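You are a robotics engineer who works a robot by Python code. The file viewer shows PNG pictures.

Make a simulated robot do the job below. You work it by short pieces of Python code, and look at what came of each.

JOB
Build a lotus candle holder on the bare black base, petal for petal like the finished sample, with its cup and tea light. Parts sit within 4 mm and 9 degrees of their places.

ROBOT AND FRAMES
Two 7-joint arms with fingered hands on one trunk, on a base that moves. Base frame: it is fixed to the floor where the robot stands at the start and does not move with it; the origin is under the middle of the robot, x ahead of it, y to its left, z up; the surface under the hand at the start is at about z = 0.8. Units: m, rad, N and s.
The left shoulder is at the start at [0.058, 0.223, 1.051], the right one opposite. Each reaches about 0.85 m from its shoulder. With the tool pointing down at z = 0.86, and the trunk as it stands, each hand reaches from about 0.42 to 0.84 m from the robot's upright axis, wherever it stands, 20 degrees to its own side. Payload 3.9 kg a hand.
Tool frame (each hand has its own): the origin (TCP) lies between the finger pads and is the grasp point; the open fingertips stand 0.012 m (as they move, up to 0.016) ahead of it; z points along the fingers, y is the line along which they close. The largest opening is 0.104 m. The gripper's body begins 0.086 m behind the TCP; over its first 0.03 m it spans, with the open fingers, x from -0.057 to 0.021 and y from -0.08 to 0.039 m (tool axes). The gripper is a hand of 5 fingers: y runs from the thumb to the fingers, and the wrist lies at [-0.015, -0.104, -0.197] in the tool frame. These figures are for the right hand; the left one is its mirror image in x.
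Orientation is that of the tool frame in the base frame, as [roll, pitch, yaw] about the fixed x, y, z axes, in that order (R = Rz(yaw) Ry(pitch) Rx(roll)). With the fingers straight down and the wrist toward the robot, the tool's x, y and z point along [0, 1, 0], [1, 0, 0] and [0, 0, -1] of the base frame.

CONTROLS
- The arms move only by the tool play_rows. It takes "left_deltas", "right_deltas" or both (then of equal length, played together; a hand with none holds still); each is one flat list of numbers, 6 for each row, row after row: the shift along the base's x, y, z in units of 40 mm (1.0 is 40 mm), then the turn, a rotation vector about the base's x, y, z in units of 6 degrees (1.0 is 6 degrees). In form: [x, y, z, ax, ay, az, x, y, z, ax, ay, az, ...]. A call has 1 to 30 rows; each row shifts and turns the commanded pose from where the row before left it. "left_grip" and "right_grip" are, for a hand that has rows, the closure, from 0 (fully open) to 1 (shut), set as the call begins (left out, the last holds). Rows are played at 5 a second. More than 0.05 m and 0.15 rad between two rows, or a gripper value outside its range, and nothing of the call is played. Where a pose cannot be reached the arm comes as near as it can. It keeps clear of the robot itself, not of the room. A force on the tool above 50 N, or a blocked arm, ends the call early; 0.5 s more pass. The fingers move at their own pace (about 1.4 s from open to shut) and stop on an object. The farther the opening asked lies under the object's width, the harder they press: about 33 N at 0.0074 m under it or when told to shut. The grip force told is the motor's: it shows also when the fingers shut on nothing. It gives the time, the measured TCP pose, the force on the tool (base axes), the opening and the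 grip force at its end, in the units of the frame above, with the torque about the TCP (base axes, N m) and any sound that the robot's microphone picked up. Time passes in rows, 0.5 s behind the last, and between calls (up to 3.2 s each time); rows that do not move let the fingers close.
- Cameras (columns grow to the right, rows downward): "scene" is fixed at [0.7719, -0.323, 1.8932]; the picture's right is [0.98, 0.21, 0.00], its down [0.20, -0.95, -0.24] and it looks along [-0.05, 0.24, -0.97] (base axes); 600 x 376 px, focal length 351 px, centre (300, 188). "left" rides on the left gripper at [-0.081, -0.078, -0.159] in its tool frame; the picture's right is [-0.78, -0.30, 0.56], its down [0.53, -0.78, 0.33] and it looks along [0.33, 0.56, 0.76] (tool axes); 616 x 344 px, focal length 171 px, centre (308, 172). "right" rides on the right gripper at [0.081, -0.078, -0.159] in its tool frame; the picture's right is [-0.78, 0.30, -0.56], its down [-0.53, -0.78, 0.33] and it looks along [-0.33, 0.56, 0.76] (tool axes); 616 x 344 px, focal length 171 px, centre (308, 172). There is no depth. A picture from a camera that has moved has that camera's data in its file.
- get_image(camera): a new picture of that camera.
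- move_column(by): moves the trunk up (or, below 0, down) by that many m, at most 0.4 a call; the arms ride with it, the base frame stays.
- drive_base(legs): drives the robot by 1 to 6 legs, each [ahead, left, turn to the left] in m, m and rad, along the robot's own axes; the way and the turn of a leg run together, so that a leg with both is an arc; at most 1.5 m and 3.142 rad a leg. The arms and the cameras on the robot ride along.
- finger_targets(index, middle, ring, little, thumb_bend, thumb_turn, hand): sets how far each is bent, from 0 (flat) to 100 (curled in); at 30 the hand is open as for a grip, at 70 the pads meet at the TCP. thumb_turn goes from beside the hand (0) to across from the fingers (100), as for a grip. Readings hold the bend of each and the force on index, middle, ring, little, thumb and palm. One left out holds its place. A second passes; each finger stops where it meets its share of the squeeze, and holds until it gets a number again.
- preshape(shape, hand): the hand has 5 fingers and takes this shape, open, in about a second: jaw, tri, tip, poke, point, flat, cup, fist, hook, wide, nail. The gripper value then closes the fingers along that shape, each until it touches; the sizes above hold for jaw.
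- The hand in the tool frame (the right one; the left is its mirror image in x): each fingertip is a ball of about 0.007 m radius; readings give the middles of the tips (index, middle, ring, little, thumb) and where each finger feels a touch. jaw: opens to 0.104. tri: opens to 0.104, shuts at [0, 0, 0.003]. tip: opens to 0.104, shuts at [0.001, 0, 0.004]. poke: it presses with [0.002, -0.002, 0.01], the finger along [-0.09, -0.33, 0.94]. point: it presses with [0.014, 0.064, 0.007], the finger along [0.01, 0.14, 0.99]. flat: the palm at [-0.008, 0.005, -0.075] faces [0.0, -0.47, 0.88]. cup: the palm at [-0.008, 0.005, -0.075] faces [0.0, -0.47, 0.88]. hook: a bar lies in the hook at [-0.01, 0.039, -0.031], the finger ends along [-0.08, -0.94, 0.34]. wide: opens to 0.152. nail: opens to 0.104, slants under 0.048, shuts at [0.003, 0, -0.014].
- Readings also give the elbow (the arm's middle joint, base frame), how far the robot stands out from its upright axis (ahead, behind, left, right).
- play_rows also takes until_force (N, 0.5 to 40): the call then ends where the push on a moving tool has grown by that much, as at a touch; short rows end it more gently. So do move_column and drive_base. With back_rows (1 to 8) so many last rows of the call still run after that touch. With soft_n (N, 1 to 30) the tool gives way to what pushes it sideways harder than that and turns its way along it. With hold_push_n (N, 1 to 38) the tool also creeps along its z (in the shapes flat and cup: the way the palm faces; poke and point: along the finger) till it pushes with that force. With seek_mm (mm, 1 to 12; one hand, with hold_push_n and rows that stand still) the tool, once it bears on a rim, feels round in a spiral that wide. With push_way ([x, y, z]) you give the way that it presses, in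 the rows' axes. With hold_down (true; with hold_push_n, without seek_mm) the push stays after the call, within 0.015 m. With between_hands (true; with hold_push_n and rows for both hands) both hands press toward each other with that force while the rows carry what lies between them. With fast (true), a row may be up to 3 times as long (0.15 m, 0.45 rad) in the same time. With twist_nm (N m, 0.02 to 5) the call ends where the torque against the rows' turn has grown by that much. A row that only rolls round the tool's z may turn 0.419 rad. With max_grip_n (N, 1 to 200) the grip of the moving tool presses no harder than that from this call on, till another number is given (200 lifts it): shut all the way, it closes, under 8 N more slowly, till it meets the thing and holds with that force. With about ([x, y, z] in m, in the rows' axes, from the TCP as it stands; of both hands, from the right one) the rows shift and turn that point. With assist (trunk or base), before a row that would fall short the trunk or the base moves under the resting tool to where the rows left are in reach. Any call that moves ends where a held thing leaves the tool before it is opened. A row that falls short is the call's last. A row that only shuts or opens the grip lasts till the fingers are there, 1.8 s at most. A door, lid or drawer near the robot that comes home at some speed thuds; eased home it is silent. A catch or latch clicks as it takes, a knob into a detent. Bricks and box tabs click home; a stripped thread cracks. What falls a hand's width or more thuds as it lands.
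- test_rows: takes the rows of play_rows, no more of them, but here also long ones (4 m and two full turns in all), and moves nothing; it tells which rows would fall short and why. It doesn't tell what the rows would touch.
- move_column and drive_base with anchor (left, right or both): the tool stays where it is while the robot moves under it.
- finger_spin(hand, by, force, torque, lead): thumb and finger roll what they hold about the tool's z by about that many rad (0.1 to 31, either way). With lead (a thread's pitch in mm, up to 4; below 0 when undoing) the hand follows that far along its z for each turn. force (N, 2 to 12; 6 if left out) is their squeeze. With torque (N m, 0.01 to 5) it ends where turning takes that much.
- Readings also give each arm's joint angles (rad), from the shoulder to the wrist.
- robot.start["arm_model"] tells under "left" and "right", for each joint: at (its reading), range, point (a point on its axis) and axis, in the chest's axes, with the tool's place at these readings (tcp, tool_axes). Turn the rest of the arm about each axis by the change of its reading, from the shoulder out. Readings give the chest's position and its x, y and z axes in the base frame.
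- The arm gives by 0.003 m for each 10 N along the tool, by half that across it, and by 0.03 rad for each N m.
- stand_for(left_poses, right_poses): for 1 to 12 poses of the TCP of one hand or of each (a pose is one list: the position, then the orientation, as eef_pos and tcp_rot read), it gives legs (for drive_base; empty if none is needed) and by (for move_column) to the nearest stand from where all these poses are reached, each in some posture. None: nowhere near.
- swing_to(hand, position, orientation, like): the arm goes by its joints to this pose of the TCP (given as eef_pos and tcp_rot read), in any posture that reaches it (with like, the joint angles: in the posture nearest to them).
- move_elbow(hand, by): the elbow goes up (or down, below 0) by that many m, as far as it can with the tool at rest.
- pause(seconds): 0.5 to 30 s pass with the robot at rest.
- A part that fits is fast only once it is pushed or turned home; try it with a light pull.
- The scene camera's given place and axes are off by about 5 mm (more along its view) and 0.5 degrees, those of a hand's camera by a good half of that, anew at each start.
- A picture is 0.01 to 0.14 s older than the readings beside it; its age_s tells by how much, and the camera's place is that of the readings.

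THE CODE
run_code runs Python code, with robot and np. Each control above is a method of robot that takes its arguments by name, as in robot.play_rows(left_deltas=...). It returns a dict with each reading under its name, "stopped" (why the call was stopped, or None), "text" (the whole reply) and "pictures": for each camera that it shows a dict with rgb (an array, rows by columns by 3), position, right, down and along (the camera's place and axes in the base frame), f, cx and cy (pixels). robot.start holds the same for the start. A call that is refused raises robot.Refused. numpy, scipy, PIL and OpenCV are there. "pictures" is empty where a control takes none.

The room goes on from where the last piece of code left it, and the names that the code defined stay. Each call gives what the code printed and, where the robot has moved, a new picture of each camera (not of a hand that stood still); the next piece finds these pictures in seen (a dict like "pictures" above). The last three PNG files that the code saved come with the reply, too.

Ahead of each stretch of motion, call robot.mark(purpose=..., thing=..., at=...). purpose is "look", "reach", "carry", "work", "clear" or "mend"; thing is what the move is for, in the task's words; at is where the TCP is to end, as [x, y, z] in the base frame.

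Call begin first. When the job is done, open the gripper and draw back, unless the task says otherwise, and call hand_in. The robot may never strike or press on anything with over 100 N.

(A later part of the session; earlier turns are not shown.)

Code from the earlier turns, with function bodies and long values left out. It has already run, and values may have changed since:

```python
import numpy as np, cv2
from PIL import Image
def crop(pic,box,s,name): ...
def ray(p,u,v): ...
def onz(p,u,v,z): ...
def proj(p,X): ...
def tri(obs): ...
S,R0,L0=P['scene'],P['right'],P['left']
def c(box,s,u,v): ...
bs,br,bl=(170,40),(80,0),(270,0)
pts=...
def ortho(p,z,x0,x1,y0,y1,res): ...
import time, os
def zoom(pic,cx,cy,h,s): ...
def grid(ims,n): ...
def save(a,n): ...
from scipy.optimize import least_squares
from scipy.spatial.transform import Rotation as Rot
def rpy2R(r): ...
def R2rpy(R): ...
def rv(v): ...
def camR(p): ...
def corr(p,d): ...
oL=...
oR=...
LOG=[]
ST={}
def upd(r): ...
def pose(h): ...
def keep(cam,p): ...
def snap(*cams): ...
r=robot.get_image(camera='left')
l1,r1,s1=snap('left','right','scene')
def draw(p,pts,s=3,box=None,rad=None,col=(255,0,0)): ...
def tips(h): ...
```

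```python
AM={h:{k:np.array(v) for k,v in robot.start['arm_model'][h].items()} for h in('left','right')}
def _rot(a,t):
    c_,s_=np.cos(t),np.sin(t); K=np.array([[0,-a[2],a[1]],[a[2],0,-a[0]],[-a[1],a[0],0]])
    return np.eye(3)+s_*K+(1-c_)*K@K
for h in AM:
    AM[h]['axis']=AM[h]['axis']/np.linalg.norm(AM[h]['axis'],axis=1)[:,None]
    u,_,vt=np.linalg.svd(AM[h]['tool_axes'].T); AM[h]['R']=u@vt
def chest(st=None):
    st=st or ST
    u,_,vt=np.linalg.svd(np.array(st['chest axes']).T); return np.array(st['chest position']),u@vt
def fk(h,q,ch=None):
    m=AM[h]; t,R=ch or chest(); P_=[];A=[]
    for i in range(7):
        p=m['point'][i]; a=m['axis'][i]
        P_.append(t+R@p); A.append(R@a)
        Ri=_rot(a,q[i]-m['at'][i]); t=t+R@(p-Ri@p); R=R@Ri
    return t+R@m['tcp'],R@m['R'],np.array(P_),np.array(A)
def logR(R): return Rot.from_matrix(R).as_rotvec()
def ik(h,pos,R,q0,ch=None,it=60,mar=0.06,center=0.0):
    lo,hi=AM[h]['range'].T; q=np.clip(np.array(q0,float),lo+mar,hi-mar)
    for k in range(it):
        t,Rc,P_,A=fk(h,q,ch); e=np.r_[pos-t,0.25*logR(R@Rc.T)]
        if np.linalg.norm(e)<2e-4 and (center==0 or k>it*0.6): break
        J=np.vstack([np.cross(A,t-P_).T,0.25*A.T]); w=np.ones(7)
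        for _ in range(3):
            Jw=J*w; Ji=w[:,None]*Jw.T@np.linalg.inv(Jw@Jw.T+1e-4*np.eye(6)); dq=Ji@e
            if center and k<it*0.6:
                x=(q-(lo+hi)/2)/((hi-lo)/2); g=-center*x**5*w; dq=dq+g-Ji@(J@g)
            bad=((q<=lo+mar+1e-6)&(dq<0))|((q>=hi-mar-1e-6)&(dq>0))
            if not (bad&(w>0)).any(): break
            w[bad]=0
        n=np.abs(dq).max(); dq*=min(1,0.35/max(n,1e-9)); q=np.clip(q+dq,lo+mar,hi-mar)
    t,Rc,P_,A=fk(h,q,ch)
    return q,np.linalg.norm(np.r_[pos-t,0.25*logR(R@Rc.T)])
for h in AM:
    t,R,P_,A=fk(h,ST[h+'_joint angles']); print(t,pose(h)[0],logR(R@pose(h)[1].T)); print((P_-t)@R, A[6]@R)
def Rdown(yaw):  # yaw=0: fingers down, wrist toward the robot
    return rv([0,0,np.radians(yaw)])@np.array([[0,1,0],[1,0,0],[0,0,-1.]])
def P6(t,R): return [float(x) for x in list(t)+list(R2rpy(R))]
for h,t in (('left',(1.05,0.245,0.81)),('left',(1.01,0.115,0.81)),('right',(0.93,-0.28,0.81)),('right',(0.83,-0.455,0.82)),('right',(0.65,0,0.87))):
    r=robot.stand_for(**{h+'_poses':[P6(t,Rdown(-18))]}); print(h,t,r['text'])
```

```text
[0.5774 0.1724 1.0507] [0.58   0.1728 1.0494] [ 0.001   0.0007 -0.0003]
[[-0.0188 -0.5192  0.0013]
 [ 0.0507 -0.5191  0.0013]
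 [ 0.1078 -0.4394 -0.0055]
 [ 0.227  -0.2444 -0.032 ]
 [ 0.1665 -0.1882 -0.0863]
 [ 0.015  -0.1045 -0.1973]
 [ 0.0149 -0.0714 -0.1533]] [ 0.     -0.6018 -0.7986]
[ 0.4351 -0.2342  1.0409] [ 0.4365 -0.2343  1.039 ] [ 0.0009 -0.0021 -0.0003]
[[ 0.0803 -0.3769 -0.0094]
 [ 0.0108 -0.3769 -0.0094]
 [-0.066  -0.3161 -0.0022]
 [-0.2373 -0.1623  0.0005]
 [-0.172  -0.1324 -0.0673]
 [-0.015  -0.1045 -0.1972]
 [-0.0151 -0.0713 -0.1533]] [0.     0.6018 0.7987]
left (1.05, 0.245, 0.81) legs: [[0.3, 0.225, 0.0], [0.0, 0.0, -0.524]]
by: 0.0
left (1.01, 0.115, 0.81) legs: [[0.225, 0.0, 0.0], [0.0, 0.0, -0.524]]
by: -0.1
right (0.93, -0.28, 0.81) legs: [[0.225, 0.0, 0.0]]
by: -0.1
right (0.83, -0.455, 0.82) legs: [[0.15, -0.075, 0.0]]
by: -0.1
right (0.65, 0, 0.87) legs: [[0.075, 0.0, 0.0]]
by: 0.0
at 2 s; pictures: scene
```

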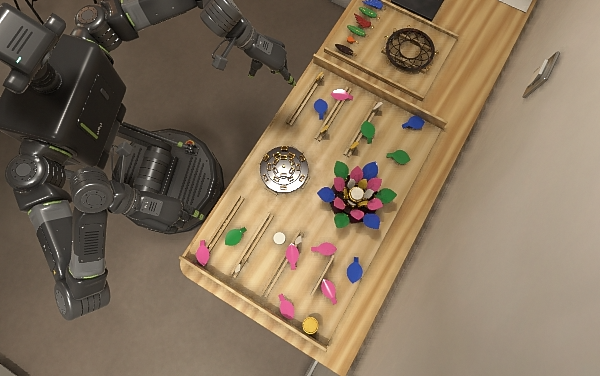

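```python
zl=lambda u,v:(384+u/7,104+v/7); zr=lambda u,v:(146+(u-756)/7,43+v/7)
zl2=lambda u,v:(334+u/7,14+(v-756)/7); zr2=lambda u,v:(216+(u-756)/7,1+(v-756)/7)
zs=lambda u,v:(170+u/4,40+v/4)
OB=[]  # cam, kind, data, uv
angL=dict(o=[0,-60,-120,180,120,60],m=[-30,-90,-150,150,90,30],i=[0,-60,-120,180,120,60])
angR=dict(o=[120,180,-120,-60,60],m=[150,-150,-90,-30,30,90],i=[120,180,-120,-60,0,60])
for k in 'omi':
    for a,uv in zip(angL[k],oL[k]): OB.append(('L','s',(k,a),zl(*uv)))
    for a,uv in zip(angR[k],oR[k]): OB.append(('R','s',(k,a),zr(*uv)))
for a,uv in zip([0,60,120,180,-120,-60],[(527,553),(528,472),(457,434),(383,471),(381,551),(454,590)]): OB.append(('S','s',('o',a),zs(*uv)))
# sample tips: index k -> angle phase+60k
OB+=[('S','t',('o',60),zs(826,487)),('S','t',('o',0),zs(906,620)),('S','t',('o',-60),zs(835,755)),('S','t',('o',-120),zs(668,750)),('S','t',('o',180),zs(590,613)),('S','t',('o',120),zs(668,485)),
('L','t',('o',60),zl2(25,1278)),('L','t',('o',-120),(442.5,31)),('L','t',('o',-60),zl2(455,822)),
('R','t',('o',60),zr2(963,843)),('R','t',('o',120),zr2(860,980)),('R','t',('o',-60),zr2(1383,1180)),('R','t',('o',-120),zr2(1342,1328)),
('S','t',('m',90),zs(752,503)),('S','t',('m',30),zs(846,555)),('S','t',('m',-30),zs(852,665)),('S','t',('m',150),zs(660,549)),
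('L','t',('m',-90),zl2(527,840)),('L','t',('m',30),zl2(107,1090)),('L','t',('m',-150),zl2(610,987)),('R','t',('m',30),zr2(1128,893)),('R','t',('m',90),zr2(988,893)),('R','t',('m',-90),zr2(1352,1170)),('R','t',('m',-30),zr2(1300,1027)),
('L','t',('i',-60),zl2(357,920)),('L','t',('i',0),zl2(226,998)),('L','t',('i',-120),zl2(463,935)),('R','t',('i',60),zr2(1117,925)),('R','t',('i',0),zr2(1213,972)),('R','t',('i',-60),zr2(1285,1058)),('R','t',('i',120),zr2(1088,978))]
free=[k for k in pts]
for j,k in enumerate(free):
    a,b,d=pts[k]; OB+=[('S','f',j,c(bs,4,*a)),('R','f',j,c(br,4,*b)),('L','f',j,c(bl,4,*d))]
ri=dict(o=0,m=1,i=2)
def unpack(x): return dict(S=corr(S,x[0:6]),L=corr(L0,x[6:12]),R=corr(R0,x[12:18])),x[18:21],x[21:27].reshape(3,2),x[27:30],x[30:36].reshape(3,2),x[36:].reshape(-1,3)
def res(x):
    C,b,rz,sb,tz,F=unpack(x); out=[]
    for cam,kind,d,uv in OB:
        if kind=='f': X=F[d]
        else:
            B,Z=(b,rz) if kind=='s' else (sb,tz); a=B[2]+np.radians(d[1]); r_,z=Z[ri[d[0]]]; X=[B[0]+r_*np.cos(a),B[1]+r_*np.sin(a),z]
        out+=list((proj(C[cam],X)-uv)/(0.4 if kind=='s' else 0.7))
    out+=list(x[0:3]/[.005,.005,.008])+list(x[3:6]/.009)+list(x[6:9]/.003)+list(x[9:12]/.005)+list(x[12:15]/.003)+list(x[15:18]/.005)
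    return np.array(out)
x0=np.r_[np.zeros(18),0.65,-0.005,-0.32,0.069,.825,.048,.835,.03,.845,.887,-.055,0.2,.12,.86,.085,.89,.05,.91,np.concatenate([tri([(S,*c(bs,4,*pts[k][0])),(R0,*c(br,4,*pts[k][1])),(L0,*c(bl,4,*pts[k][2]))])[0] for k in free])]
sol=least_squares(res,x0,loss='soft_l1'); x=sol.x
print(np.sqrt(np.mean(sol.fun**2))); print(x[:18].reshape(3,6)); C,b,rz,sb,tz,F=unpack(x); print(b,np.degrees(b[2]),rz,sb,np.degrees(sb[2]),tz,F,sep='\n')
```

```text
0.5757056760885807
[[-0.0012 -0.0013 -0.0045  0.0072 -0.0063 -0.0068]
 [ 0.0009 -0.0025  0.      0.0009 -0.0012  0.0016]
 [-0.0022  0.0001 -0.0003  0.0005  0.0001 -0.0007]]
[ 0.6429 -0.0049 -0.3179]
-18.21619302100327
[[0.0661 0.8386]
 [0.0459 0.8492]
 [0.0286 0.8595]]
[ 0.8797 -0.0514  0.1951]
11.181132466014011
[[0.1177 0.8853]
 [0.08   0.9085]
 [0.0431 0.9174]]
[[ 0.6436 -0.0046  0.855 ]
 [ 0.6787 -0.2232  0.827 ]
 [ 0.8779 -0.0507  0.8921]
 [ 0.5324 -0.1229  0.8119]
 [ 0.6359 -0.1562  0.8138]
 [ 0.742  -0.1915  0.8141]
 [ 0.6242  0.1552  0.8178]
 [ 0.7274  0.1236  0.8149]
 [ 0.8309  0.0876  0.8181]]
at 2 s; pictures: none, as the robot has not moved
```

```python
rng=np.random.default_rng(0)
def Rz(a): return rv([0,0,np.radians(a)])
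def Ry(a): return rv([0,np.radians(a),0])
def Rx(a): return rv([np.radians(a),0,0])
CH0=chest()
def stand_ch(xy,hd,dz=0.0,dx=0.0,pitch=9.7):
    return np.r_[xy,0]+Rz(hd)@np.array([0.021+dx,0,1.0566+dz]), Rz(hd)@Ry(pitch)
def selfclear(h,q,ch):
    t,R,P_,A=fk(h,q,ch); cam=t+R@np.array([0.081 if h=='right' else -0.081,-0.078,-0.159])
    pts_=np.array([P_[3],(P_[3]+P_[5])/2,P_[5],cam,(P_[5]+t)/2]); L=(pts_-ch[0])@ch[1]
    lo=np.array([-0.1,-0.15,-0.4]);hi=np.array([0.14,0.15,0.35])
    d=np.linalg.norm(np.maximum(0,np.maximum(lo-L,L-hi)),axis=1)-np.array([.06,.055,.055,.03,.045])
    return d.min(), min(P_[3][2]-0.06,P_[5][2]-0.05)
def seeds(h,n):
    lo,hi=AM[h]['range'].T; out=[]
    for i in range(n):
        q=lo+(hi-lo)*rng.uniform(0.15,0.85,7); q[0]=rng.uniform(0.6,2.2); q[1]=rng.uniform(0.2,1.2); q[2]=rng.uniform(-1.4,0.2); out.append(q)
    return out
def margin(h,q):
    lo,hi=AM[h]['range'].T; return np.minimum(q-lo,hi-q).min()
def best_ik(h,t,R,ch,n=5,extra=()):
    b=None
    for q0 in list(extra)+seeds(h,n):
        q,e=ik(h,t,R,q0,ch,it=30,center=0.25)
        if e<1e-3:
            sc,zt=selfclear(h,q,ch)
            m=min(margin(h,q),sc*10,(zt-0.84)*10)
            if b is None or m>b[0]: b=(m,q)
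    return b or (-1,None)
LEAN=dict(o=50,m=32,i=15); RAD=dict(o=.066,m=.046,i=.0286); ZT=dict(o=.8386,m=.849,i=.8595)
def facepose(ring,ang,flip,roll,cen=(0,0),s=0.045):
    Rb=Rz(ang)@Ry(LEAN[ring]) # x = outer normal, z = along blade
    t=np.r_[cen,ZT[ring]+0.004]+Rz(ang)@np.array([RAD[ring],0,0])+Rb[:,2]*s
    z=-Rb[:,2]; y=Rb[:,0]*(-1 if flip==0 else 1) # flip 0: thumb outside
    R=np.stack([np.cross(y,z),y,z],1)@Ry(roll); return t,R
t0=time.time()
for D,dz in ((0.45,0.0),(0.55,0.0),(0.45,0.12)):
    ch=stand_ch([-D,0],0,dz); print('D',D,'dz',dz)
    for ring,angs in (('o',[0,60,120,180,-120,-60]),('m',[30,90,150,-150,-90,-30])):
        for a in angs:
            print(ring,'%5d'%a,' | '.join(' '.join('%5.2f'%best_ik('right',*facepose(ring,a,f,ro),ch,3)[0] for ro in (-35,0,35)) for f in (0,1)))
print(time.time()-t0)
```

```text
D 0.45 dz 0.0
o     0 -1.00 -1.00 -1.00 | -1.00  0.26  0.68
o    60 -1.00 -1.00 -1.00 |  0.07 -1.00 -1.00
o   120 -1.00 -1.00 -1.00 |  0.37  0.17 -1.00
o   180 -1.65 -1.33 -1.00 |  0.09  0.29 -1.00
o  -120 -1.00  0.18 -0.00 |  0.41  0.22  0.09
o   -60  0.11  0.28 -1.00 |  0.20  0.56  0.45
m    30 -1.00 -1.00 -1.00 |  0.29  0.48  0.73
m    90 -1.00 -1.00 -1.00 |  0.48  0.41  0.19
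m   150 -1.00 -1.00 -1.62 |  0.34  0.51  0.16
m  -150 -1.00 -1.00  0.10 |  0.60  0.46  0.29
m   -90 -1.15  0.66  0.06 |  0.15 -1.00  0.28
m   -30  0.39 -1.00 -1.00 |  0.20  0.44  0.55
D 0.55 dz 0.0
o     0 -1.00 -1.00 -1.00 | -1.00 -1.00 -1.00
o    60 -1.00 -1.00 -1.00 | -1.00 -1.00 -1.00
o   120 -1.00 -1.00 -1.01 |  0.43  0.12 -1.00
o   180 -1.52 -1.65 -1.63 |  0.42 -1.00  0.23
o  -120 -0.53  0.28 -0.00 |  0.37  0.50  0.40
o   -60  0.11 -1.00 -1.00 | -1.00  0.48  0.86
m    30 -1.00 -1.00 -1.00 |  0.10  0.11  0.35
m    90 -1.00 -1.00 -1.00 |  0.47  0.09 -1.00
m   150 -1.00 -1.00 -1.50 |  0.69  0.27 -1.00
m  -150  0.14  0.18  0.45 |  0.35  0.54 -1.00
m   -90  0.61  0.98  0.17 | -1.00  0.42  0.52
m   -30 -1.00 -1.00 -1.00 | -1.00  0.26  0.60
D 0.45 dz 0.12
o     0 -1.00 -1.00 -1.00 | -1.00  0.30  0.66
o    60 -1.00 -1.00 -1.00 |  0.06 -1.00 -1.00
o   120 -1.00 -1.00 -0.60 |  0.38  0.18 -1.00
o   180 -0.55 -0.52 -0.04 |  0.16  0.34  0.23
o  -120  0.11  0.28 -0.00 |  0.67  0.27  0.18
o   -60  0.11  0.12 -1.00 |  0.31  0.72  0.40
m    30 -1.00 -1.00 -1.00 | -1.00  0.47  0.68
m    90 -1.00 -1.00 -1.00 |  0.23  0.41  0.28
m   150 -1.00 -0.60 -0.55 |  0.37  0.51  0.21
m  -150 -0.55  0.06  0.31 |  0.62  0.49  0.35
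m   -90  0.41  0.79  0.39 | -1.00  0.51  0.32
m   -30  0.40 -1.00 -1.00 |  0.13  0.64  0.63
7.455104827880859
at 2 s; pictures: none, as the robot has not moved
```

```python
def leg_to(xy,hd):
    x0,y0,h0=ST['robot x, y, heading']; th=np.radians(hd)-h0; d=(Rz(-np.degrees(h0))@np.r_[np.array(xy)-[x0,y0],0])[:2]
    if abs(th)>1e-4:
        V=np.array([[np.sin(th),-(1-np.cos(th))],[1-np.cos(th),np.sin(th)]])/th; d=np.linalg.solve(V,d)
    return [float(d[0]),float(d[1]),float(th)]
lg=leg_to([0.206,0.139],-18.2); print(lg)
robot.mark(purpose='reach',thing='bare black base and petals',at=[0.55,-0.22,1.04])
r=upd(robot.drive_base(legs=[lg])); print(r['text'], r['pictures'].keys())
```

```text
[0.18321150845510986, 0.17050884451559048, -0.321649923862968]
time_s: 4.1
left_eef_pos: [0.8129, 0.1163, 1.0499]
left_tcp_rot: [-3.139, 0.0, 1.246]
left_force: [0.1, 0.8, -0.3]
left_moment: [0.05, 0.01, 0.02]
left_width: 0.104
left_grasp_force: 0.1
left_shape: nail
left_bend: [30.0, 93.0, 95.0, 96.0, 30.0, 97.0]
left_finger forces: [0.1, 0.0, 0.0, 0.0, 0.0, 0.0]
left_fingertips: [[-0.0009, 0.0581, 0.0026], [0.0089, -0.0044, -0.0467], [0.0246, -0.0071, -0.055], [0.0372, -0.0077, -0.0628], [0.0002, -0.0599, 0.002]]
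left_joint angles: [1.82, 0.621, -1.042, 1.632, 1.126, -1.756, 0.846]
left_elbow: [0.6516, 0.4098, 1.0836]
right_eef_pos: [0.5477, -0.2236, 1.0393]
right_tcp_rot: [-3.139, 0.0, 1.246]
right_force: [0.1, -0.1, -0.7]
right_moment: [0.0, -0.01, 0.01]
right_width: 0.104
right_grasp_force: 0.1
right_shape: tip
right_bend: [30.0, 93.0, 95.0, 96.0, 30.0, 97.0]
right_finger forces: [0.0, 0.1, 0.0, 0.0, 0.0, 0.0]
right_fingertips: [[0.0004, 0.058, 0.0018], [-0.0085, -0.0039, -0.047], [-0.0256, -0.0072, -0.0553], [-0.0368, -0.0082, -0.0621], [0.0001, -0.0603, 0.0019]]
right_joint angles: [1.618, 0.895, -0.682, 2.164, -1.834, 2.007, -2.14]
right_elbow: [0.317, -0.3966, 1.0404]
trunk travel left (down, up): [-0.175, 0.216]
robot x, y, heading: [0.2048, 0.1367, -0.323]
stands out: [0.648, 0.423, 0.479, 0.549]
chest position: [0.2279, 0.1296, 1.0571]
chest axes: [[0.934, -0.3146, -0.1693], [0.3192, 0.9477, 0.0], [0.1604, -0.054, 0.9856]] dict_keys([])
at 4 s; pictures: scene, right, left
```

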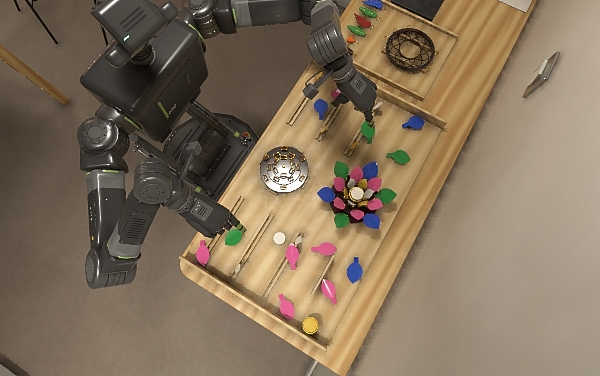

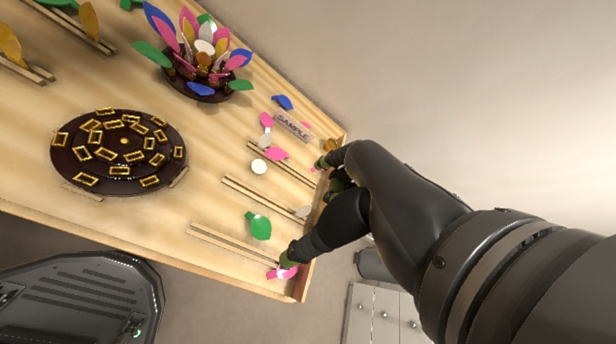

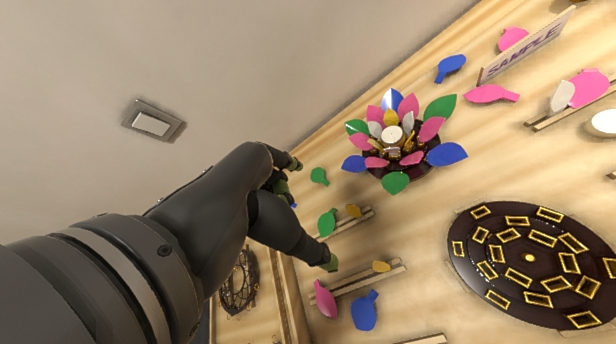

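```python
for k in seen: keep(k,seen[k])
L2,R2,S2=seen['left'],seen['right'],seen['scene']
dL,dR,dS=x[6:12].copy(),x[12:18].copy(),x[0:6].copy()
ims=[ortho(corr(p,d),0.849,0.643-.09,0.643+.09,-0.005-.09,-0.005+.09,0.00025) for p,d in((L0,dL),(L2,dL),(R0,dR),(R2,dR))]
save(grid(ims,2),'a.png')
save(np.vstack([draw(L2,[],4.5,(300,0,616,200)),draw(R2,[],4.5,(100,0,416,130))]),'b.png')
```

```text
at 4 s; pictures: a.png, b.png
```

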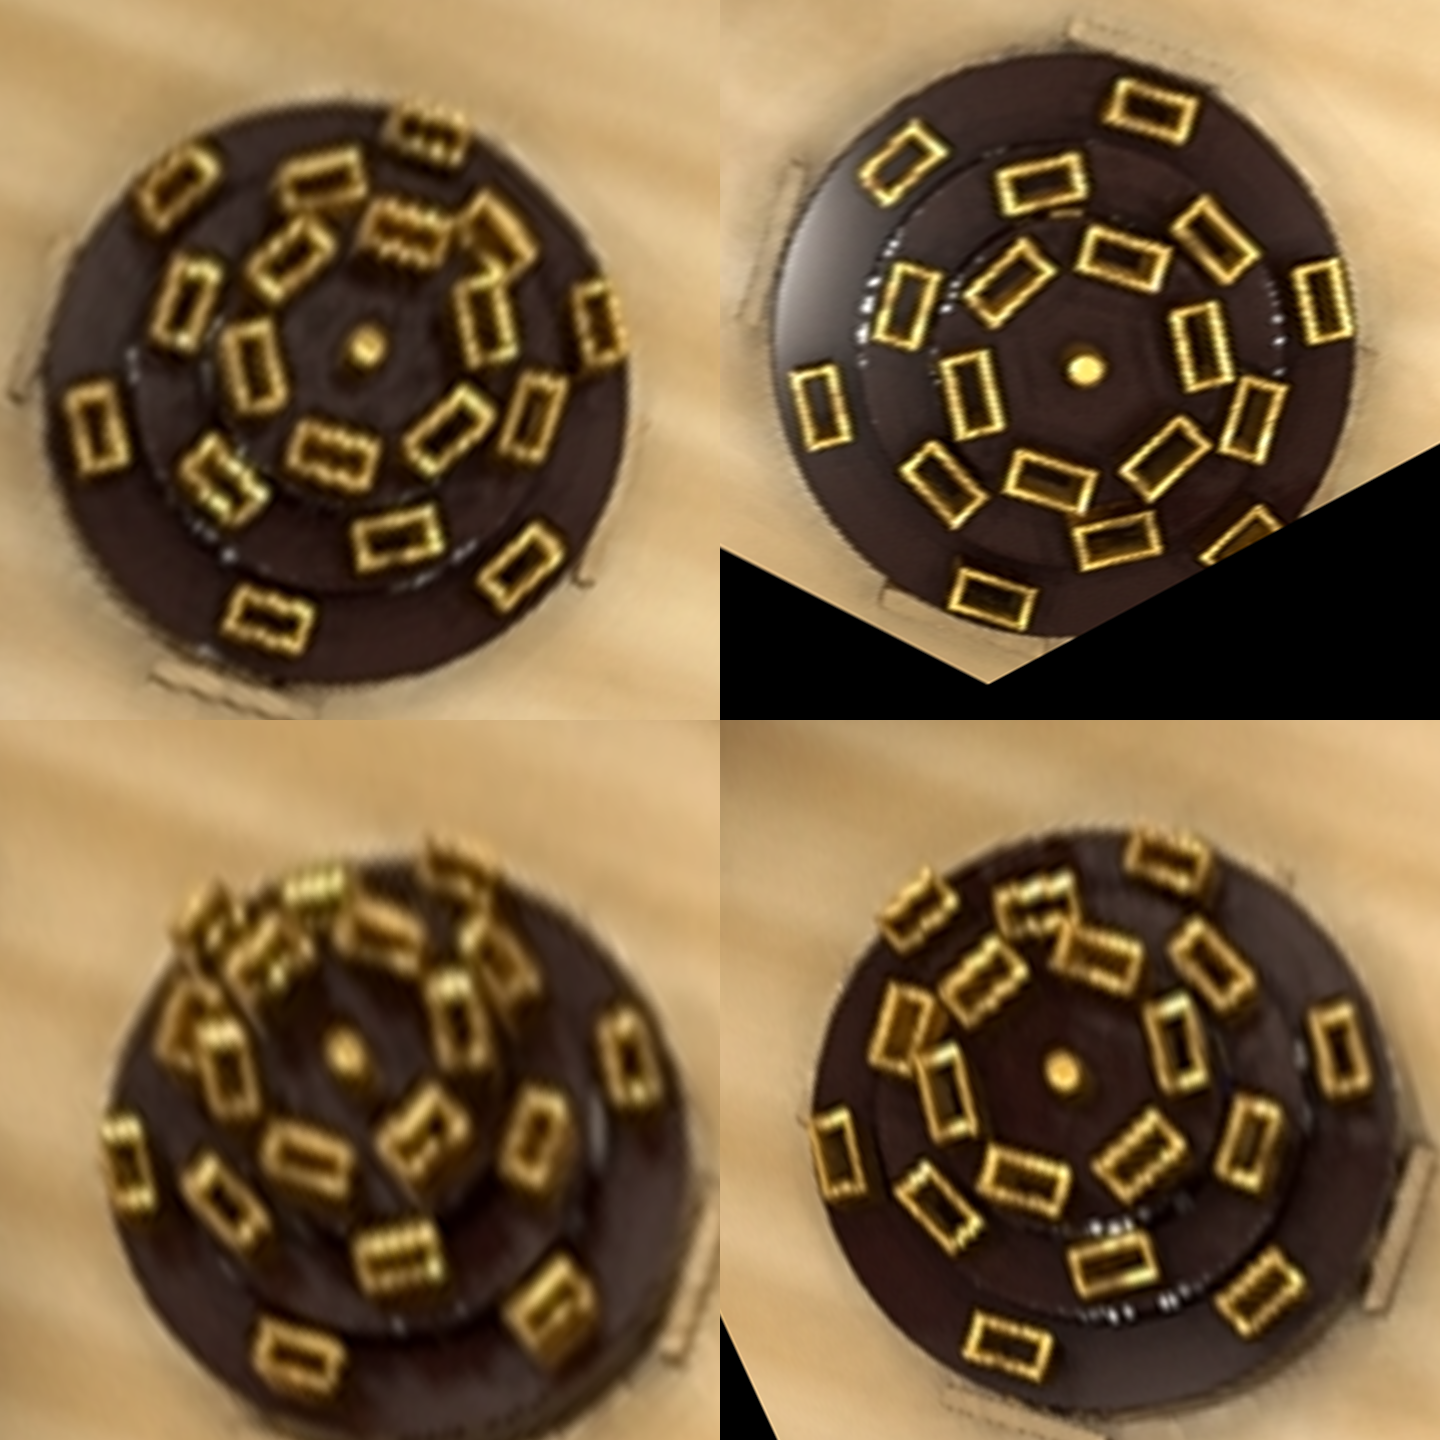

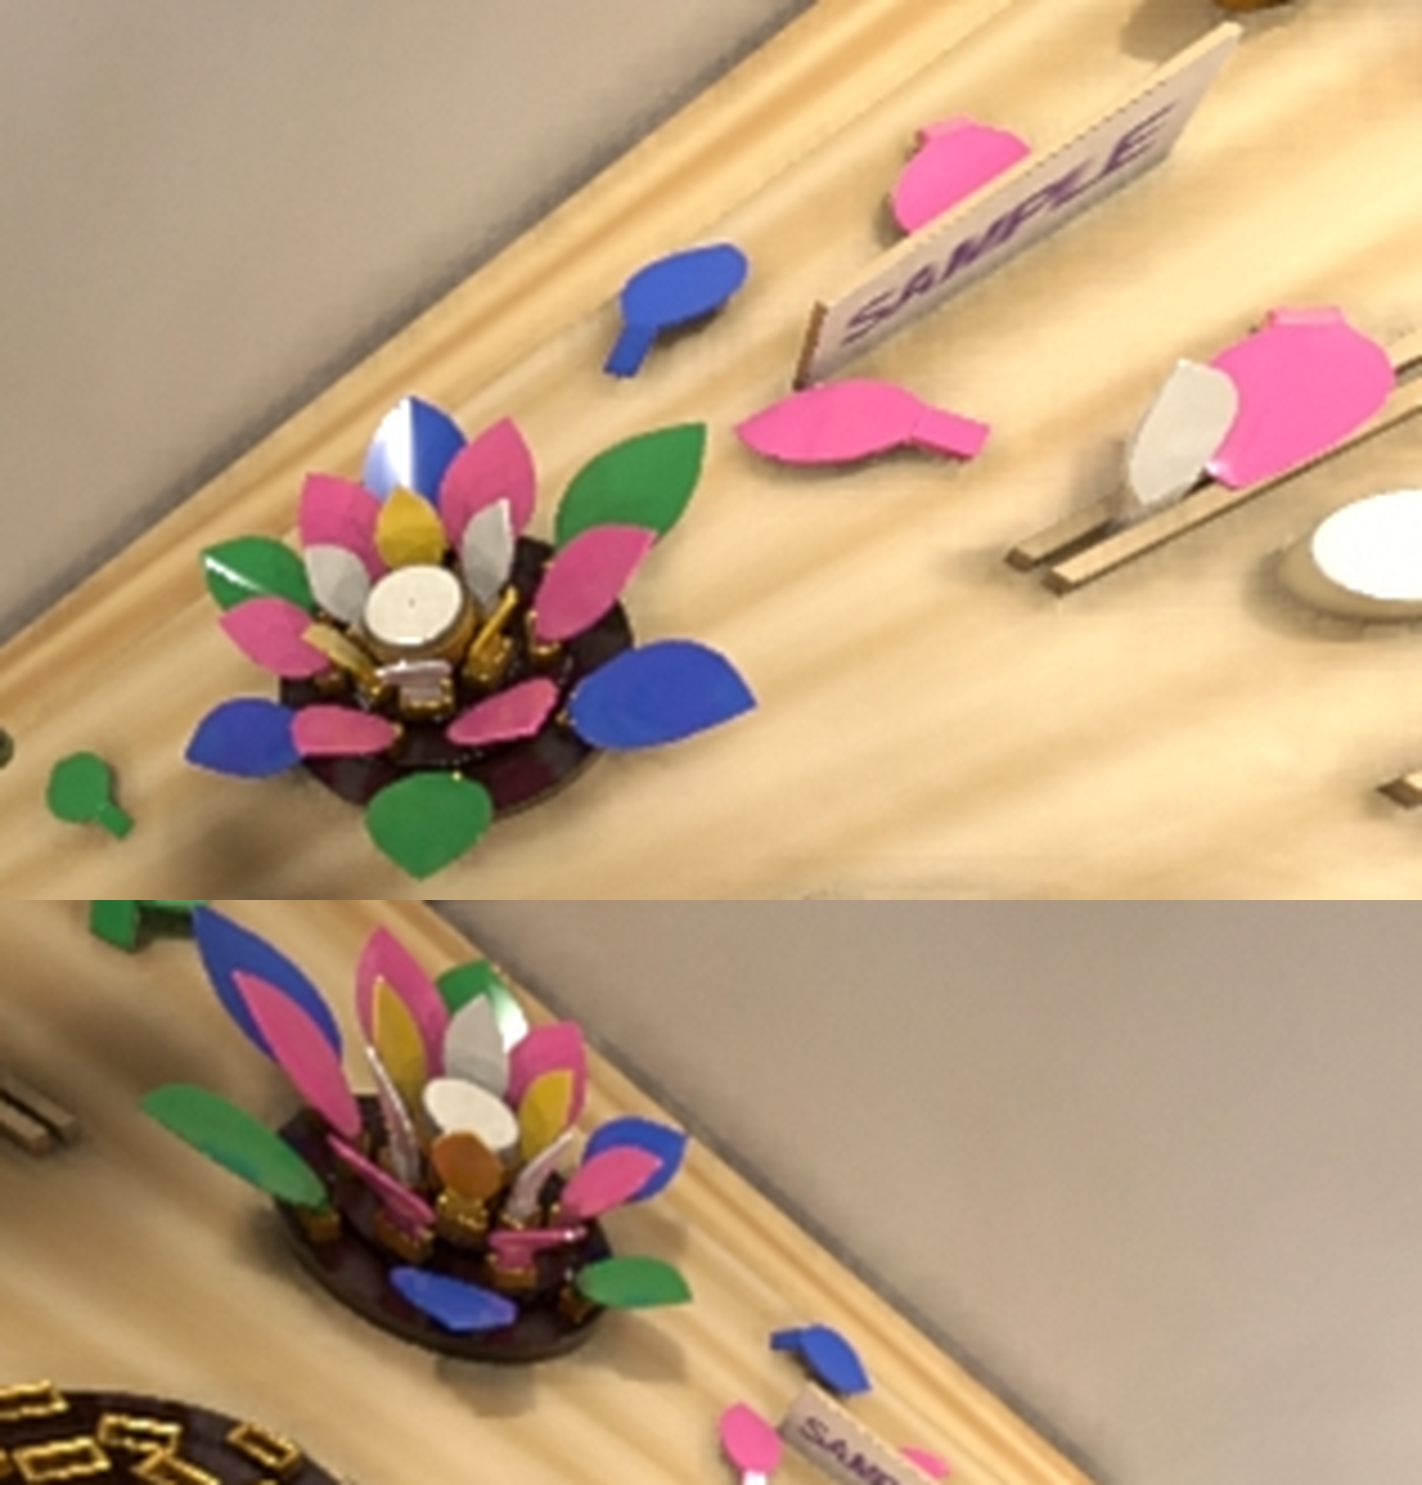

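```python
from scipy.ndimage import map_coordinates, gaussian_filter
from scipy.optimize import minimize
BASE=dict(c=np.array([0.6429,-0.0049]),ph=-18.2,r=dict(o=.0661,m=.0459,i=.0286),z=dict(o=.8386,m=.8492,i=.8595))
CAL=dict(left=dL.copy(),right=dR.copy(),scene=dS.copy())
def cam(e): return corr(e['p'],CAL[e['cam']])
SOCK=[(k,a) for k in 'omi' for a in ([30,90,150,-150,-90,-30] if k=='m' else [0,60,120,180,-120,-60])]
def sock(k,a,B=None):
    B=B or BASE; R=Rz(B['ph']+a); return np.r_[B['c'],B['z'][k]]+R[:,0]*B['r'][k],R
def rect(a,b,n=10):
    t=np.linspace(-1,1,n); m=np.linspace(-1,1,n//2+2)[1:-1]
    return np.array([(a,b*s,0) for s in t]+[(-a,b*s,0) for s in t]+[(a*s,b,0) for s in m]+[(a*s,-b,0) for s in m])
def samp(im,uv): return map_coordinates(im,[uv[...,1]-0.5,uv[...,0]-0.5],order=1,mode='nearest')
def goldmap(rgb):
    f=rgb.astype(float); g=np.clip((f[...,0]+f[...,1])/2,0,170); return cv2.resize(g,None,fx=4,fy=4,interpolation=cv2.INTER_CUBIC)
def detect_socks(e,which=None,rad=3.0,rim=(0.0044,0.0094)):
    p=cam(e); g=goldmap(p['rgb']); H,W=p['rgb'].shape[:2]; out={}
    sh=np.stack(np.meshgrid(np.arange(-rad,rad+.01,.25),np.arange(-rad,rad+.01,.25)),-1).reshape(-1,2)
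    data=[]
    for k,a in (which or SOCK):
        t,R=sock(k,a)
        if (t-p['position'])@p['along']<0.03: continue
        uv=proj(p,t+rect(*rim)@R.T); ui=proj(p,t+rect(0.0012,0.005)@R.T); uo=proj(p,t+rect(0.0075,0.0125)@R.T)
        if uv.min()<3 or uv[:,0].max()>W-3 or uv[:,1].max()>H-3: continue
        f=lambda s,uv=uv,ui=ui,uo=uo: np.sqrt(np.maximum(samp(g,(uv[None]+s[:,None])*4),1)).mean(1)-0.6*np.sqrt(np.maximum(samp(g,(ui[None]+s[:,None])*4),1)).mean(1)-0.4*np.sqrt(np.maximum(samp(g,(uo[None]+s[:,None])*4),1)).mean(1)
        data.append(((k,a),proj(p,t),f))
    if not data: return out
    tot=sum(f(sh) for _,_,f in data); s0=sh[tot.argmax()]
    fine=np.stack(np.meshgrid(np.arange(-1.2,1.21,.1),np.arange(-1.2,1.21,.1)),-1).reshape(-1,2)+s0
    for key,uc,f in data:
        sc=f(fine); j=sc.argmax()
        if sc[j]>1.6 and np.abs(fine[j]-s0).max()<1.15: out[key]=(uc+fine[j],sc[j])
    return out
E0=[e for e in LOG if e['cam']!='scene' and (e['t']==0 or e['t']>4)]
print(len(E0))
for e in E0:
    e['socks']=detect_socks(e); print(e['cam'],len(e['socks']),np.round([v[1] for v in e['socks'].values()],1))
Es=LOG[0]; Es['socks']=detect_socks(Es,[s for s in SOCK if s[0]=='o' and s[1] in(60,120,180)]+[('m',90),('m',150),('i',120),('m',30)],rad=1.5); print(Es['cam'],Es['socks'])
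def bundle(ES,verbose=True,pn=(0.0003,0.0012)):
    n=len(ES)
    def un(x):
        B=dict(c=x[18:20],ph=x[20],r=dict(zip('omi',x[21:24])),z=dict(zip('omi',x[24:27])))
        return dict(left=x[0:6],right=x[6:12],scene=x[12:18]),B,x[27:].reshape(n,6)
    def res(x):
        C,B,D=un(x); out=[]
        SP={s:sock(*s,B)[0] for s in SOCK}
        for e,d in zip(ES,D):
            p=corr(e['p'],C[e['cam']]+d); ks=list(e['socks'])
            if ks: out.append(((proj(p,np.array([SP[k] for k in ks]))-np.array([e['socks'][k][0] for k in ks]))/0.25).ravel())
            for X,uv,sg in e.get('fix',[]): out.append((proj(p,X)-uv)/sg)
        out+= [x[0:3]/.002,x[3:6]/.004,x[6:9]/.002,x[9:12]/.004,x[12:15]/.005,x[15:18]/.009,(D[:,:3]/pn[0]).ravel(),(D[:,3:]/pn[1]).ravel()]
        return np.concatenate(out)
    x0=np.r_[CAL['left'],CAL['right'],CAL['scene'],BASE['c'],BASE['ph'],[BASE['r'][k] for k in'omi'],[BASE['z'][k] for k in'omi'],np.zeros(6*n)]
    s=least_squares(res,x0,loss='soft_l1',x_scale='jac'); C,B,D=un(s.x)
    sd=np.sqrt(np.diag(np.linalg.inv(s.jac.T@s.jac)))
    if verbose:
        print('rms',np.sqrt(np.mean(s.fun**2))); print(C); print(B); print('sd',sd[:27]); print(np.round(D*1000,1))
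    return C,B,D
C_,B_,D_=bundle(E0+[Es])
```

```text
4
right 17 [1.9 1.7 3.5 5.  3.2 3.6 2.7 4.9 4.1 4.  2.5 2.9 2.8 4.  4.1 3.9 4. ]
left 18 [3.8 4.3 5.9 7.2 8.1 4.7 4.9 6.2 5.9 7.2 6.1 4.2 4.3 5.6 5.9 5.7 7.9 6.1]
right 18 [4.1 4.7 5.5 7.5 6.2 6.5 5.1 5.3 8.3 6.8 5.8 6.5 5.2 5.7 6.8 7.1 6.6 7.5]
left 17 [7.7 5.5 5.8 7.1 6.6 7.5 5.9 7.7 7.2 7.1 7.3 7.6 6.6 7.6 7.  7.5 7.7]
scene {('o', 60): (array([301.9776, 157.7484]), np.float64(2.2080072939770607)), ('o', 120): (array([284.3736, 148.0345]), np.float64(2.397257694101733)), ('o', 180): (array([266.2079, 157.7007]), np.float64(2.5168297637744104)), ('m', 90): (array([291.2697, 154.9284]), np.float64(3.2785132080027743)), ('m', 150): (array([276.5776, 154.7888]), np.float64(3.4060232625975235)), ('i', 120): (array([283.4793, 157.0047]), np.float64(4.830887364053435))}
rms 0.38204741736700687
{'left': array([ 0.0002, -0.0019, -0.0004,  0.0002, -0.0003,  0.0001]), 'right': array([-0.0024, -0.0007,  0.0002,  0.0021, -0.0005, -0.0014]), 'scene': array([-0.0011, -0.0017, -0.0004,  0.0077, -0.0076, -0.0021])}
{'c': array([ 0.6422, -0.0042]), 'ph': np.float64(-18.028086868594574), 'r': {'o': np.float64(0.06582102663185563), 'm': np.float64(0.04540504357588339), 'i': np.float64(0.028445576264491484)}, 'z': {'o': np.float64(0.8403815215369215), 'm': np.float64(0.850326236849253), 'i': np.float64(0.8602535781195499)}}
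sd [0.0017 0.0022 0.0017 0.0025 0.0027 0.0027 0.0021 0.0015 0.0015 0.0025 0.0027 0.0029 0.0049 0.0051 0.0046 0.0049 0.0047 0.0067 0.0015 0.002  0.157  0.0003
 0.0002 0.0001 0.0027 0.0026 0.0026]
[[-0.1 -0.  -0.1  0.2 -1.1 -0.3]
 [ 0.1 -0.   0.   0.2  0.1  0.1]
 [ 0.1 -0.   0.1 -0.   1.   0.2]
 [-0.1 -0.  -0.  -0.2 -0.1 -0.1]
 [-0.  -0.  -0.   0.1 -0.1 -0. ]]
at 4 s; pictures: none, as the robot has not moved
```

```python
CAL.update(C_); BASE.update(B_)
ZTAB=0.806
UK=np.array([0,.12,.28,.45,.62,.8,.92,1.0])
SH={'o':dict(ws=.0135,ts=.004,Ls=.022,th=50.,Lb=.066,tb=.0025,kv=0.,kl=0.,w=np.array([.007,.013,.0195,.022,.0205,.0135,.0065,.0005])),
    'm':dict(ws=.0135,ts=.004,Ls=.022,th=32.,Lb=.063,tb=.0025,kv=0.,kl=0.,w=np.array([.007,.0115,.0165,.019,.0175,.0115,.0055,.0005])),
    'i':dict(ws=.0135,ts=.004,Ls=.022,th=15.,Lb=.052,tb=.0025,kv=0.,kl=0.,w=np.array([.007,.009,.0125,.014,.013,.009,.004,.0005]))}
from scipy.interpolate import CubicSpline
UU=np.linspace(0,1,25); WB=CubicSpline(UK,np.eye(len(UK)))(UU)
def blade_pt(sh,u,y,side=0.):
    th=np.radians(sh['th']); d=np.array([np.sin(th),0,np.cos(th)]); n=np.array([np.cos(th),0,-np.sin(th)]) # n: outer face
    u=np.asarray(u,float);y=np.asarray(y,float)
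    off=sh['kv']*np.abs(y)+sh['kl']*4*u*(1-u)+side*sh['tb']/2
    return np.array([0,0,sh['Ls']])+(u*sh['Lb'])[...,None]*d+off[...,None]*n+y[...,None]*np.array([0,1.,0])
def pmesh(sh):
    w=np.maximum(WB@sh['w'],2e-4); n=len(UU)
    rows=[blade_pt(sh,UU,w*sy,sd) for sd in(-1,1) for sy in(-1,0,1)]
    V=list(np.concatenate(rows)); F=[]
    for a,b in((0,1),(1,2),(3,4),(4,5),(0,3),(2,5)):
        for i in range(n-1): F.append([a*n+i,a*n+i+1,b*n+i+1,b*n+i])
    o=len(V); cs=[(-1,-1),(-1,1),(1,1),(1,-1)]; zs_=np.linspace(0,sh['Ls'],9)
    for z in zs_: V+=[np.array([a*sh['ts']/2,b*sh['ws']/2,z]) for a,b in cs]
    t=o+4*8
    F+=[[o,o+1,o+2,o+3],[t,t+1,t+2,t+3]]+[[o+i,o+(i+1)%4,t+(i+1)%4,t+i] for i in range(4)]
    for a in(-1,1): V+=[np.array([a*sh['ts']/2,b*sh['ws']/2,0]) for b in(-.6,-.2,.2,.6)]
    return np.array(V),np.array(F)
def pmask(uv,F,box,ss=6):
    m=np.zeros((int(box[3]-box[1])*ss,int(box[2]-box[0])*ss),np.uint8); q=np.round(((uv-box[:2])*ss-0.5)*16).astype(np.int32)
    for f in F: cv2.fillConvexPoly(m,q[f],255,8,4)
    return m
def iscol(c_,col):
    r,g,b=c_[...,0],c_[...,1],c_[...,2]
    if col=='green': return (g>r*1.45+6)&(g>b*1.15)
    if col=='blue': return (b>r*1.4+8)&(b>g*1.2)
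    if col=='pink': return (r>g*1.35+6)&(b>g*1.05+2)&(r>70)
    if col=='yellow': return (r>b*2.6+10)&(g>b*1.9)&(r>80)&(r>g)
    if col=='white': return (b>r*0.76)&(r>100)
def contour(p,T,sh):
    V,F=pmesh(sh); X=T[0]+V@T[1].T
    if ((X-p['position'])@p['along']).min()<0.02: return None
    uv=proj(p,X); box=np.r_[np.floor(uv.min(0))-4,np.ceil(uv.max(0))+4]
    H,W=p['rgb'].shape[:2]
    if box[2]<0 or box[3]<0 or box[0]>W or box[1]>H or (box[2]-box[0])>330 or (box[3]-box[1])>330: return None
    ss=6; m=pmask(uv,F,box,ss); dt=cv2.distanceTransform(m,cv2.DIST_L2,3); q=(uv-box[:2])*ss
    on=samp(dt,q)<1.7; g=cv2.GaussianBlur(m.astype(np.float32),(0,0),3); gy,gx=np.gradient(g)
    n=-np.stack([samp(gx,q),samp(gy,q)],-1); nn=np.linalg.norm(n,axis=1); on&=nn>20; n/=np.maximum(nn,1e-6)[:,None]
    on&=(uv.min(1)>4)&(uv[:,0]<W-4)&(uv[:,1]<H-4)
    on&=samp(dt,q-n*ss*1.5)>0.5*ss
    idx=np.where(on)[0]; keep_=[]
    for i in idx:
        if not keep_ or np.linalg.norm(uv[keep_]-uv[i],axis=1).min()>0.8: keep_.append(i)
    idx=np.array(keep_,int); return idx,uv[idx],n[idx]
def edges(e,T,sh,col,rng_=2.5,p=None):
    p=p or cam(e); cc=contour(p,T,sh)
    if cc is None or len(cc[0])==0: return None
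    idx,uv,n=cc; s=np.arange(-rng_-2,rng_+2.01,0.25); f=p['rgb'].astype(np.float32)
    Q=uv[:,None]+s[None,:,None]*n[:,None]; prof=np.stack([samp(f[...,k],Q) for k in range(3)],-1)
    ins=iscol(prof,col); out=[]; occ=e.get('occ')
    for j in range(len(idx)):
        tr=np.where(ins[j,:-1]&~ins[j,1:])[0]; tr=tr[(tr>=6)&(tr<len(s)-8)]
        if len(tr)==0: continue
        k=tr[np.abs(s[tr]).argmin()]
        if not ins[j,k-4:k+1].all() or ins[j,k+1:k+7].any(): continue
        ci=prof[j,k-6:k-3].mean(0); co=prof[j,k+5:k+8].mean(0); d=ci-co
        if np.linalg.norm(d)<25: continue
        al=(prof[j,k-4:k+6]-co)@d/(d@d); cr=np.where((al[:-1]>=.5)&(al[1:]<.5))[0]
        if len(cr)==0: continue
        m=cr[0]; sx=s[k-4+m]+0.25*(al[m]-.5)/(al[m]-al[m+1]); u=uv[j]+n[j]*sx
        if occ is not None and samp(occ,u[None])[0]>0.01: continue
        if e.get('nodark',True) and (co.max()<70 or (co[1]>co[0]*1.02 and co[1]>co[2]*1.3 and co[1]<co[0]*1.5)): continue
        if co.min()>225: continue
        out.append((idx[j],*u,*n[j]))
    return np.array(out) if out else None
def tent(sh,bend_xy,dirdeg,z=None):
    th=np.radians(sh['th']); tip=blade_pt(sh,1.,0.,1); a=np.array([sh['ts']/2,0,0]); d=tip-a; be=np.degrees(np.arctan2(d[2],d[0]))
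    R=Rz(dirdeg)@Ry(be); t=-R@np.array([0,0,sh['Ls']]); t[:2]+=bend_xy; t[2]=(z or ZTAB)-(R@a)[2]; return t,R
def Tadd(T,d,c_=np.array([0.01,0,0.04])):
    R=rv(d[3:6])@T[1]; return T[0]+T[1]@c_-R@c_+d[:3],R
def ortho_pt(u,v,z=0.81):
    X=np.array([1.25-v*0.001,0.55-u*0.001,0.8]); return onz(corr(S,CAL['scene']),*proj(S,X),z)
raw={'b1':('blue',(360,516),(285,531)),'b2':('blue',(328,242),(297,172)),'b3':('blue',(784,321),(863,318)),'g1':('green',(410,341),(334,358)),'g2':('green',(438,278),(440,201)),'g3':('green',(770,675),(829,723)),
'p1':('pink',(257,424),(253,500)),'p2':('pink',(834,795),(907,768)),'p3':('pink',(861,502),(784,522)),'p4':('pink',(788,461),(775,383)),'p5':('pink',(931,359),(869,409)),'p6':('pink',(940,524),(1001,474))}
PET={}
for k,(col,a,b) in raw.items():
    A,B=ortho_pt(*a),ortho_pt(*b); d=(B-A)[:2]; ring='m' if col=='pink' else 'o'
    PET[k]=dict(col=col,ring=ring,T=tent(SH[ring],A[:2]+d/np.linalg.norm(d)*0.019,np.degrees(np.arctan2(d[1],d[0])))); print(k,A,B,np.linalg.norm(d))
def show(e,T,sh,s=6,pad=8,size=None,ed=None,extra=()):
    p=cam(e); V,F=pmesh(sh); uv=proj(p,T[0]+V@T[1].T); c_=(uv.min(0)+uv.max(0))/2; h=int(np.ceil((uv.max(0)-uv.min(0)).max()/2+pad)); h=min(h,150)
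    box=np.array([int(c_[0])-h,int(c_[1])-h,int(c_[0])+h,int(c_[1])+h]); size=size or 2*h*s; k=size/(2*h)
    a=np.array(Image.fromarray(p['rgb']).crop(tuple(box)).resize((size,size),Image.BICUBIC))
    m=cv2.resize(pmask(uv,F,box,8),(size,size),interpolation=cv2.INTER_AREA); cs,_=cv2.findContours((m>127).astype(np.uint8),cv2.RETR_LIST,cv2.CHAIN_APPROX_NONE); cv2.drawContours(a,cs,-1,(0,255,255),1)
    if ed is not None:
        for r in ed: cv2.circle(a,tuple(int(x) for x in (r[1:3]-box[:2])*k),1,(255,0,0),-1)
    for pl in extra: cv2.polylines(a,[np.round((proj(p,pl)-box[:2])*k*16).astype(np.int32)],False,(255,255,255),1,cv2.LINE_AA,4)
    return a
EV=[Es]+E0
print([e['cam'] for e in EV])
save(grid([show(e,PET[k]['T'],SH[PET[k]['ring']],size=240) for k in('b1','g3','b3','p4','p3','g1') for e in EV],5),'a.png')
```

```text
b1 [0.7218 0.1951 0.81  ] [0.7065 0.27   0.81  ] 0.07640710572884392
b2 [0.9938 0.227  0.81  ] [1.0631 0.2578 0.81  ] 0.07583650236225618
b3 [ 0.9168 -0.2263  0.81  ] [ 0.92   -0.3046  0.81  ] 0.07835014656038956
g1 [0.8958 0.1453 0.81  ] [0.8787 0.221  0.81  ] 0.07763074190737358
g2 [0.9584 0.1175 0.81  ] [1.0347 0.1155 0.81  ] 0.07630241850818693
g3 [ 0.5654 -0.2135  0.81  ] [ 0.5179 -0.2723  0.81  ] 0.07559057135119558
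p1 [0.8129 0.2979 0.81  ] [0.7373 0.3019 0.81  ] 0.07574041560808449
p2 [ 0.4462 -0.2775  0.81  ] [ 0.4735 -0.35    0.81  ] 0.07743581987805638
p3 [ 0.7377 -0.3033  0.81  ] [ 0.7175 -0.2269  0.81  ] 0.0789733208082965
p4 [ 0.7781 -0.2307  0.81  ] [ 0.8554 -0.2176  0.81  ] 0.07839268544111093
p5 [ 0.8796 -0.3721  0.81  ] [ 0.8299 -0.3109  0.81  ] 0.07886526717301423
p6 [ 0.7162 -0.3817  0.81  ] [ 0.766  -0.4419  0.81  ] 0.07814720707821633
['scene', 'right', 'left', 'right', 'left']
at 4 s; pictures: a.png
```

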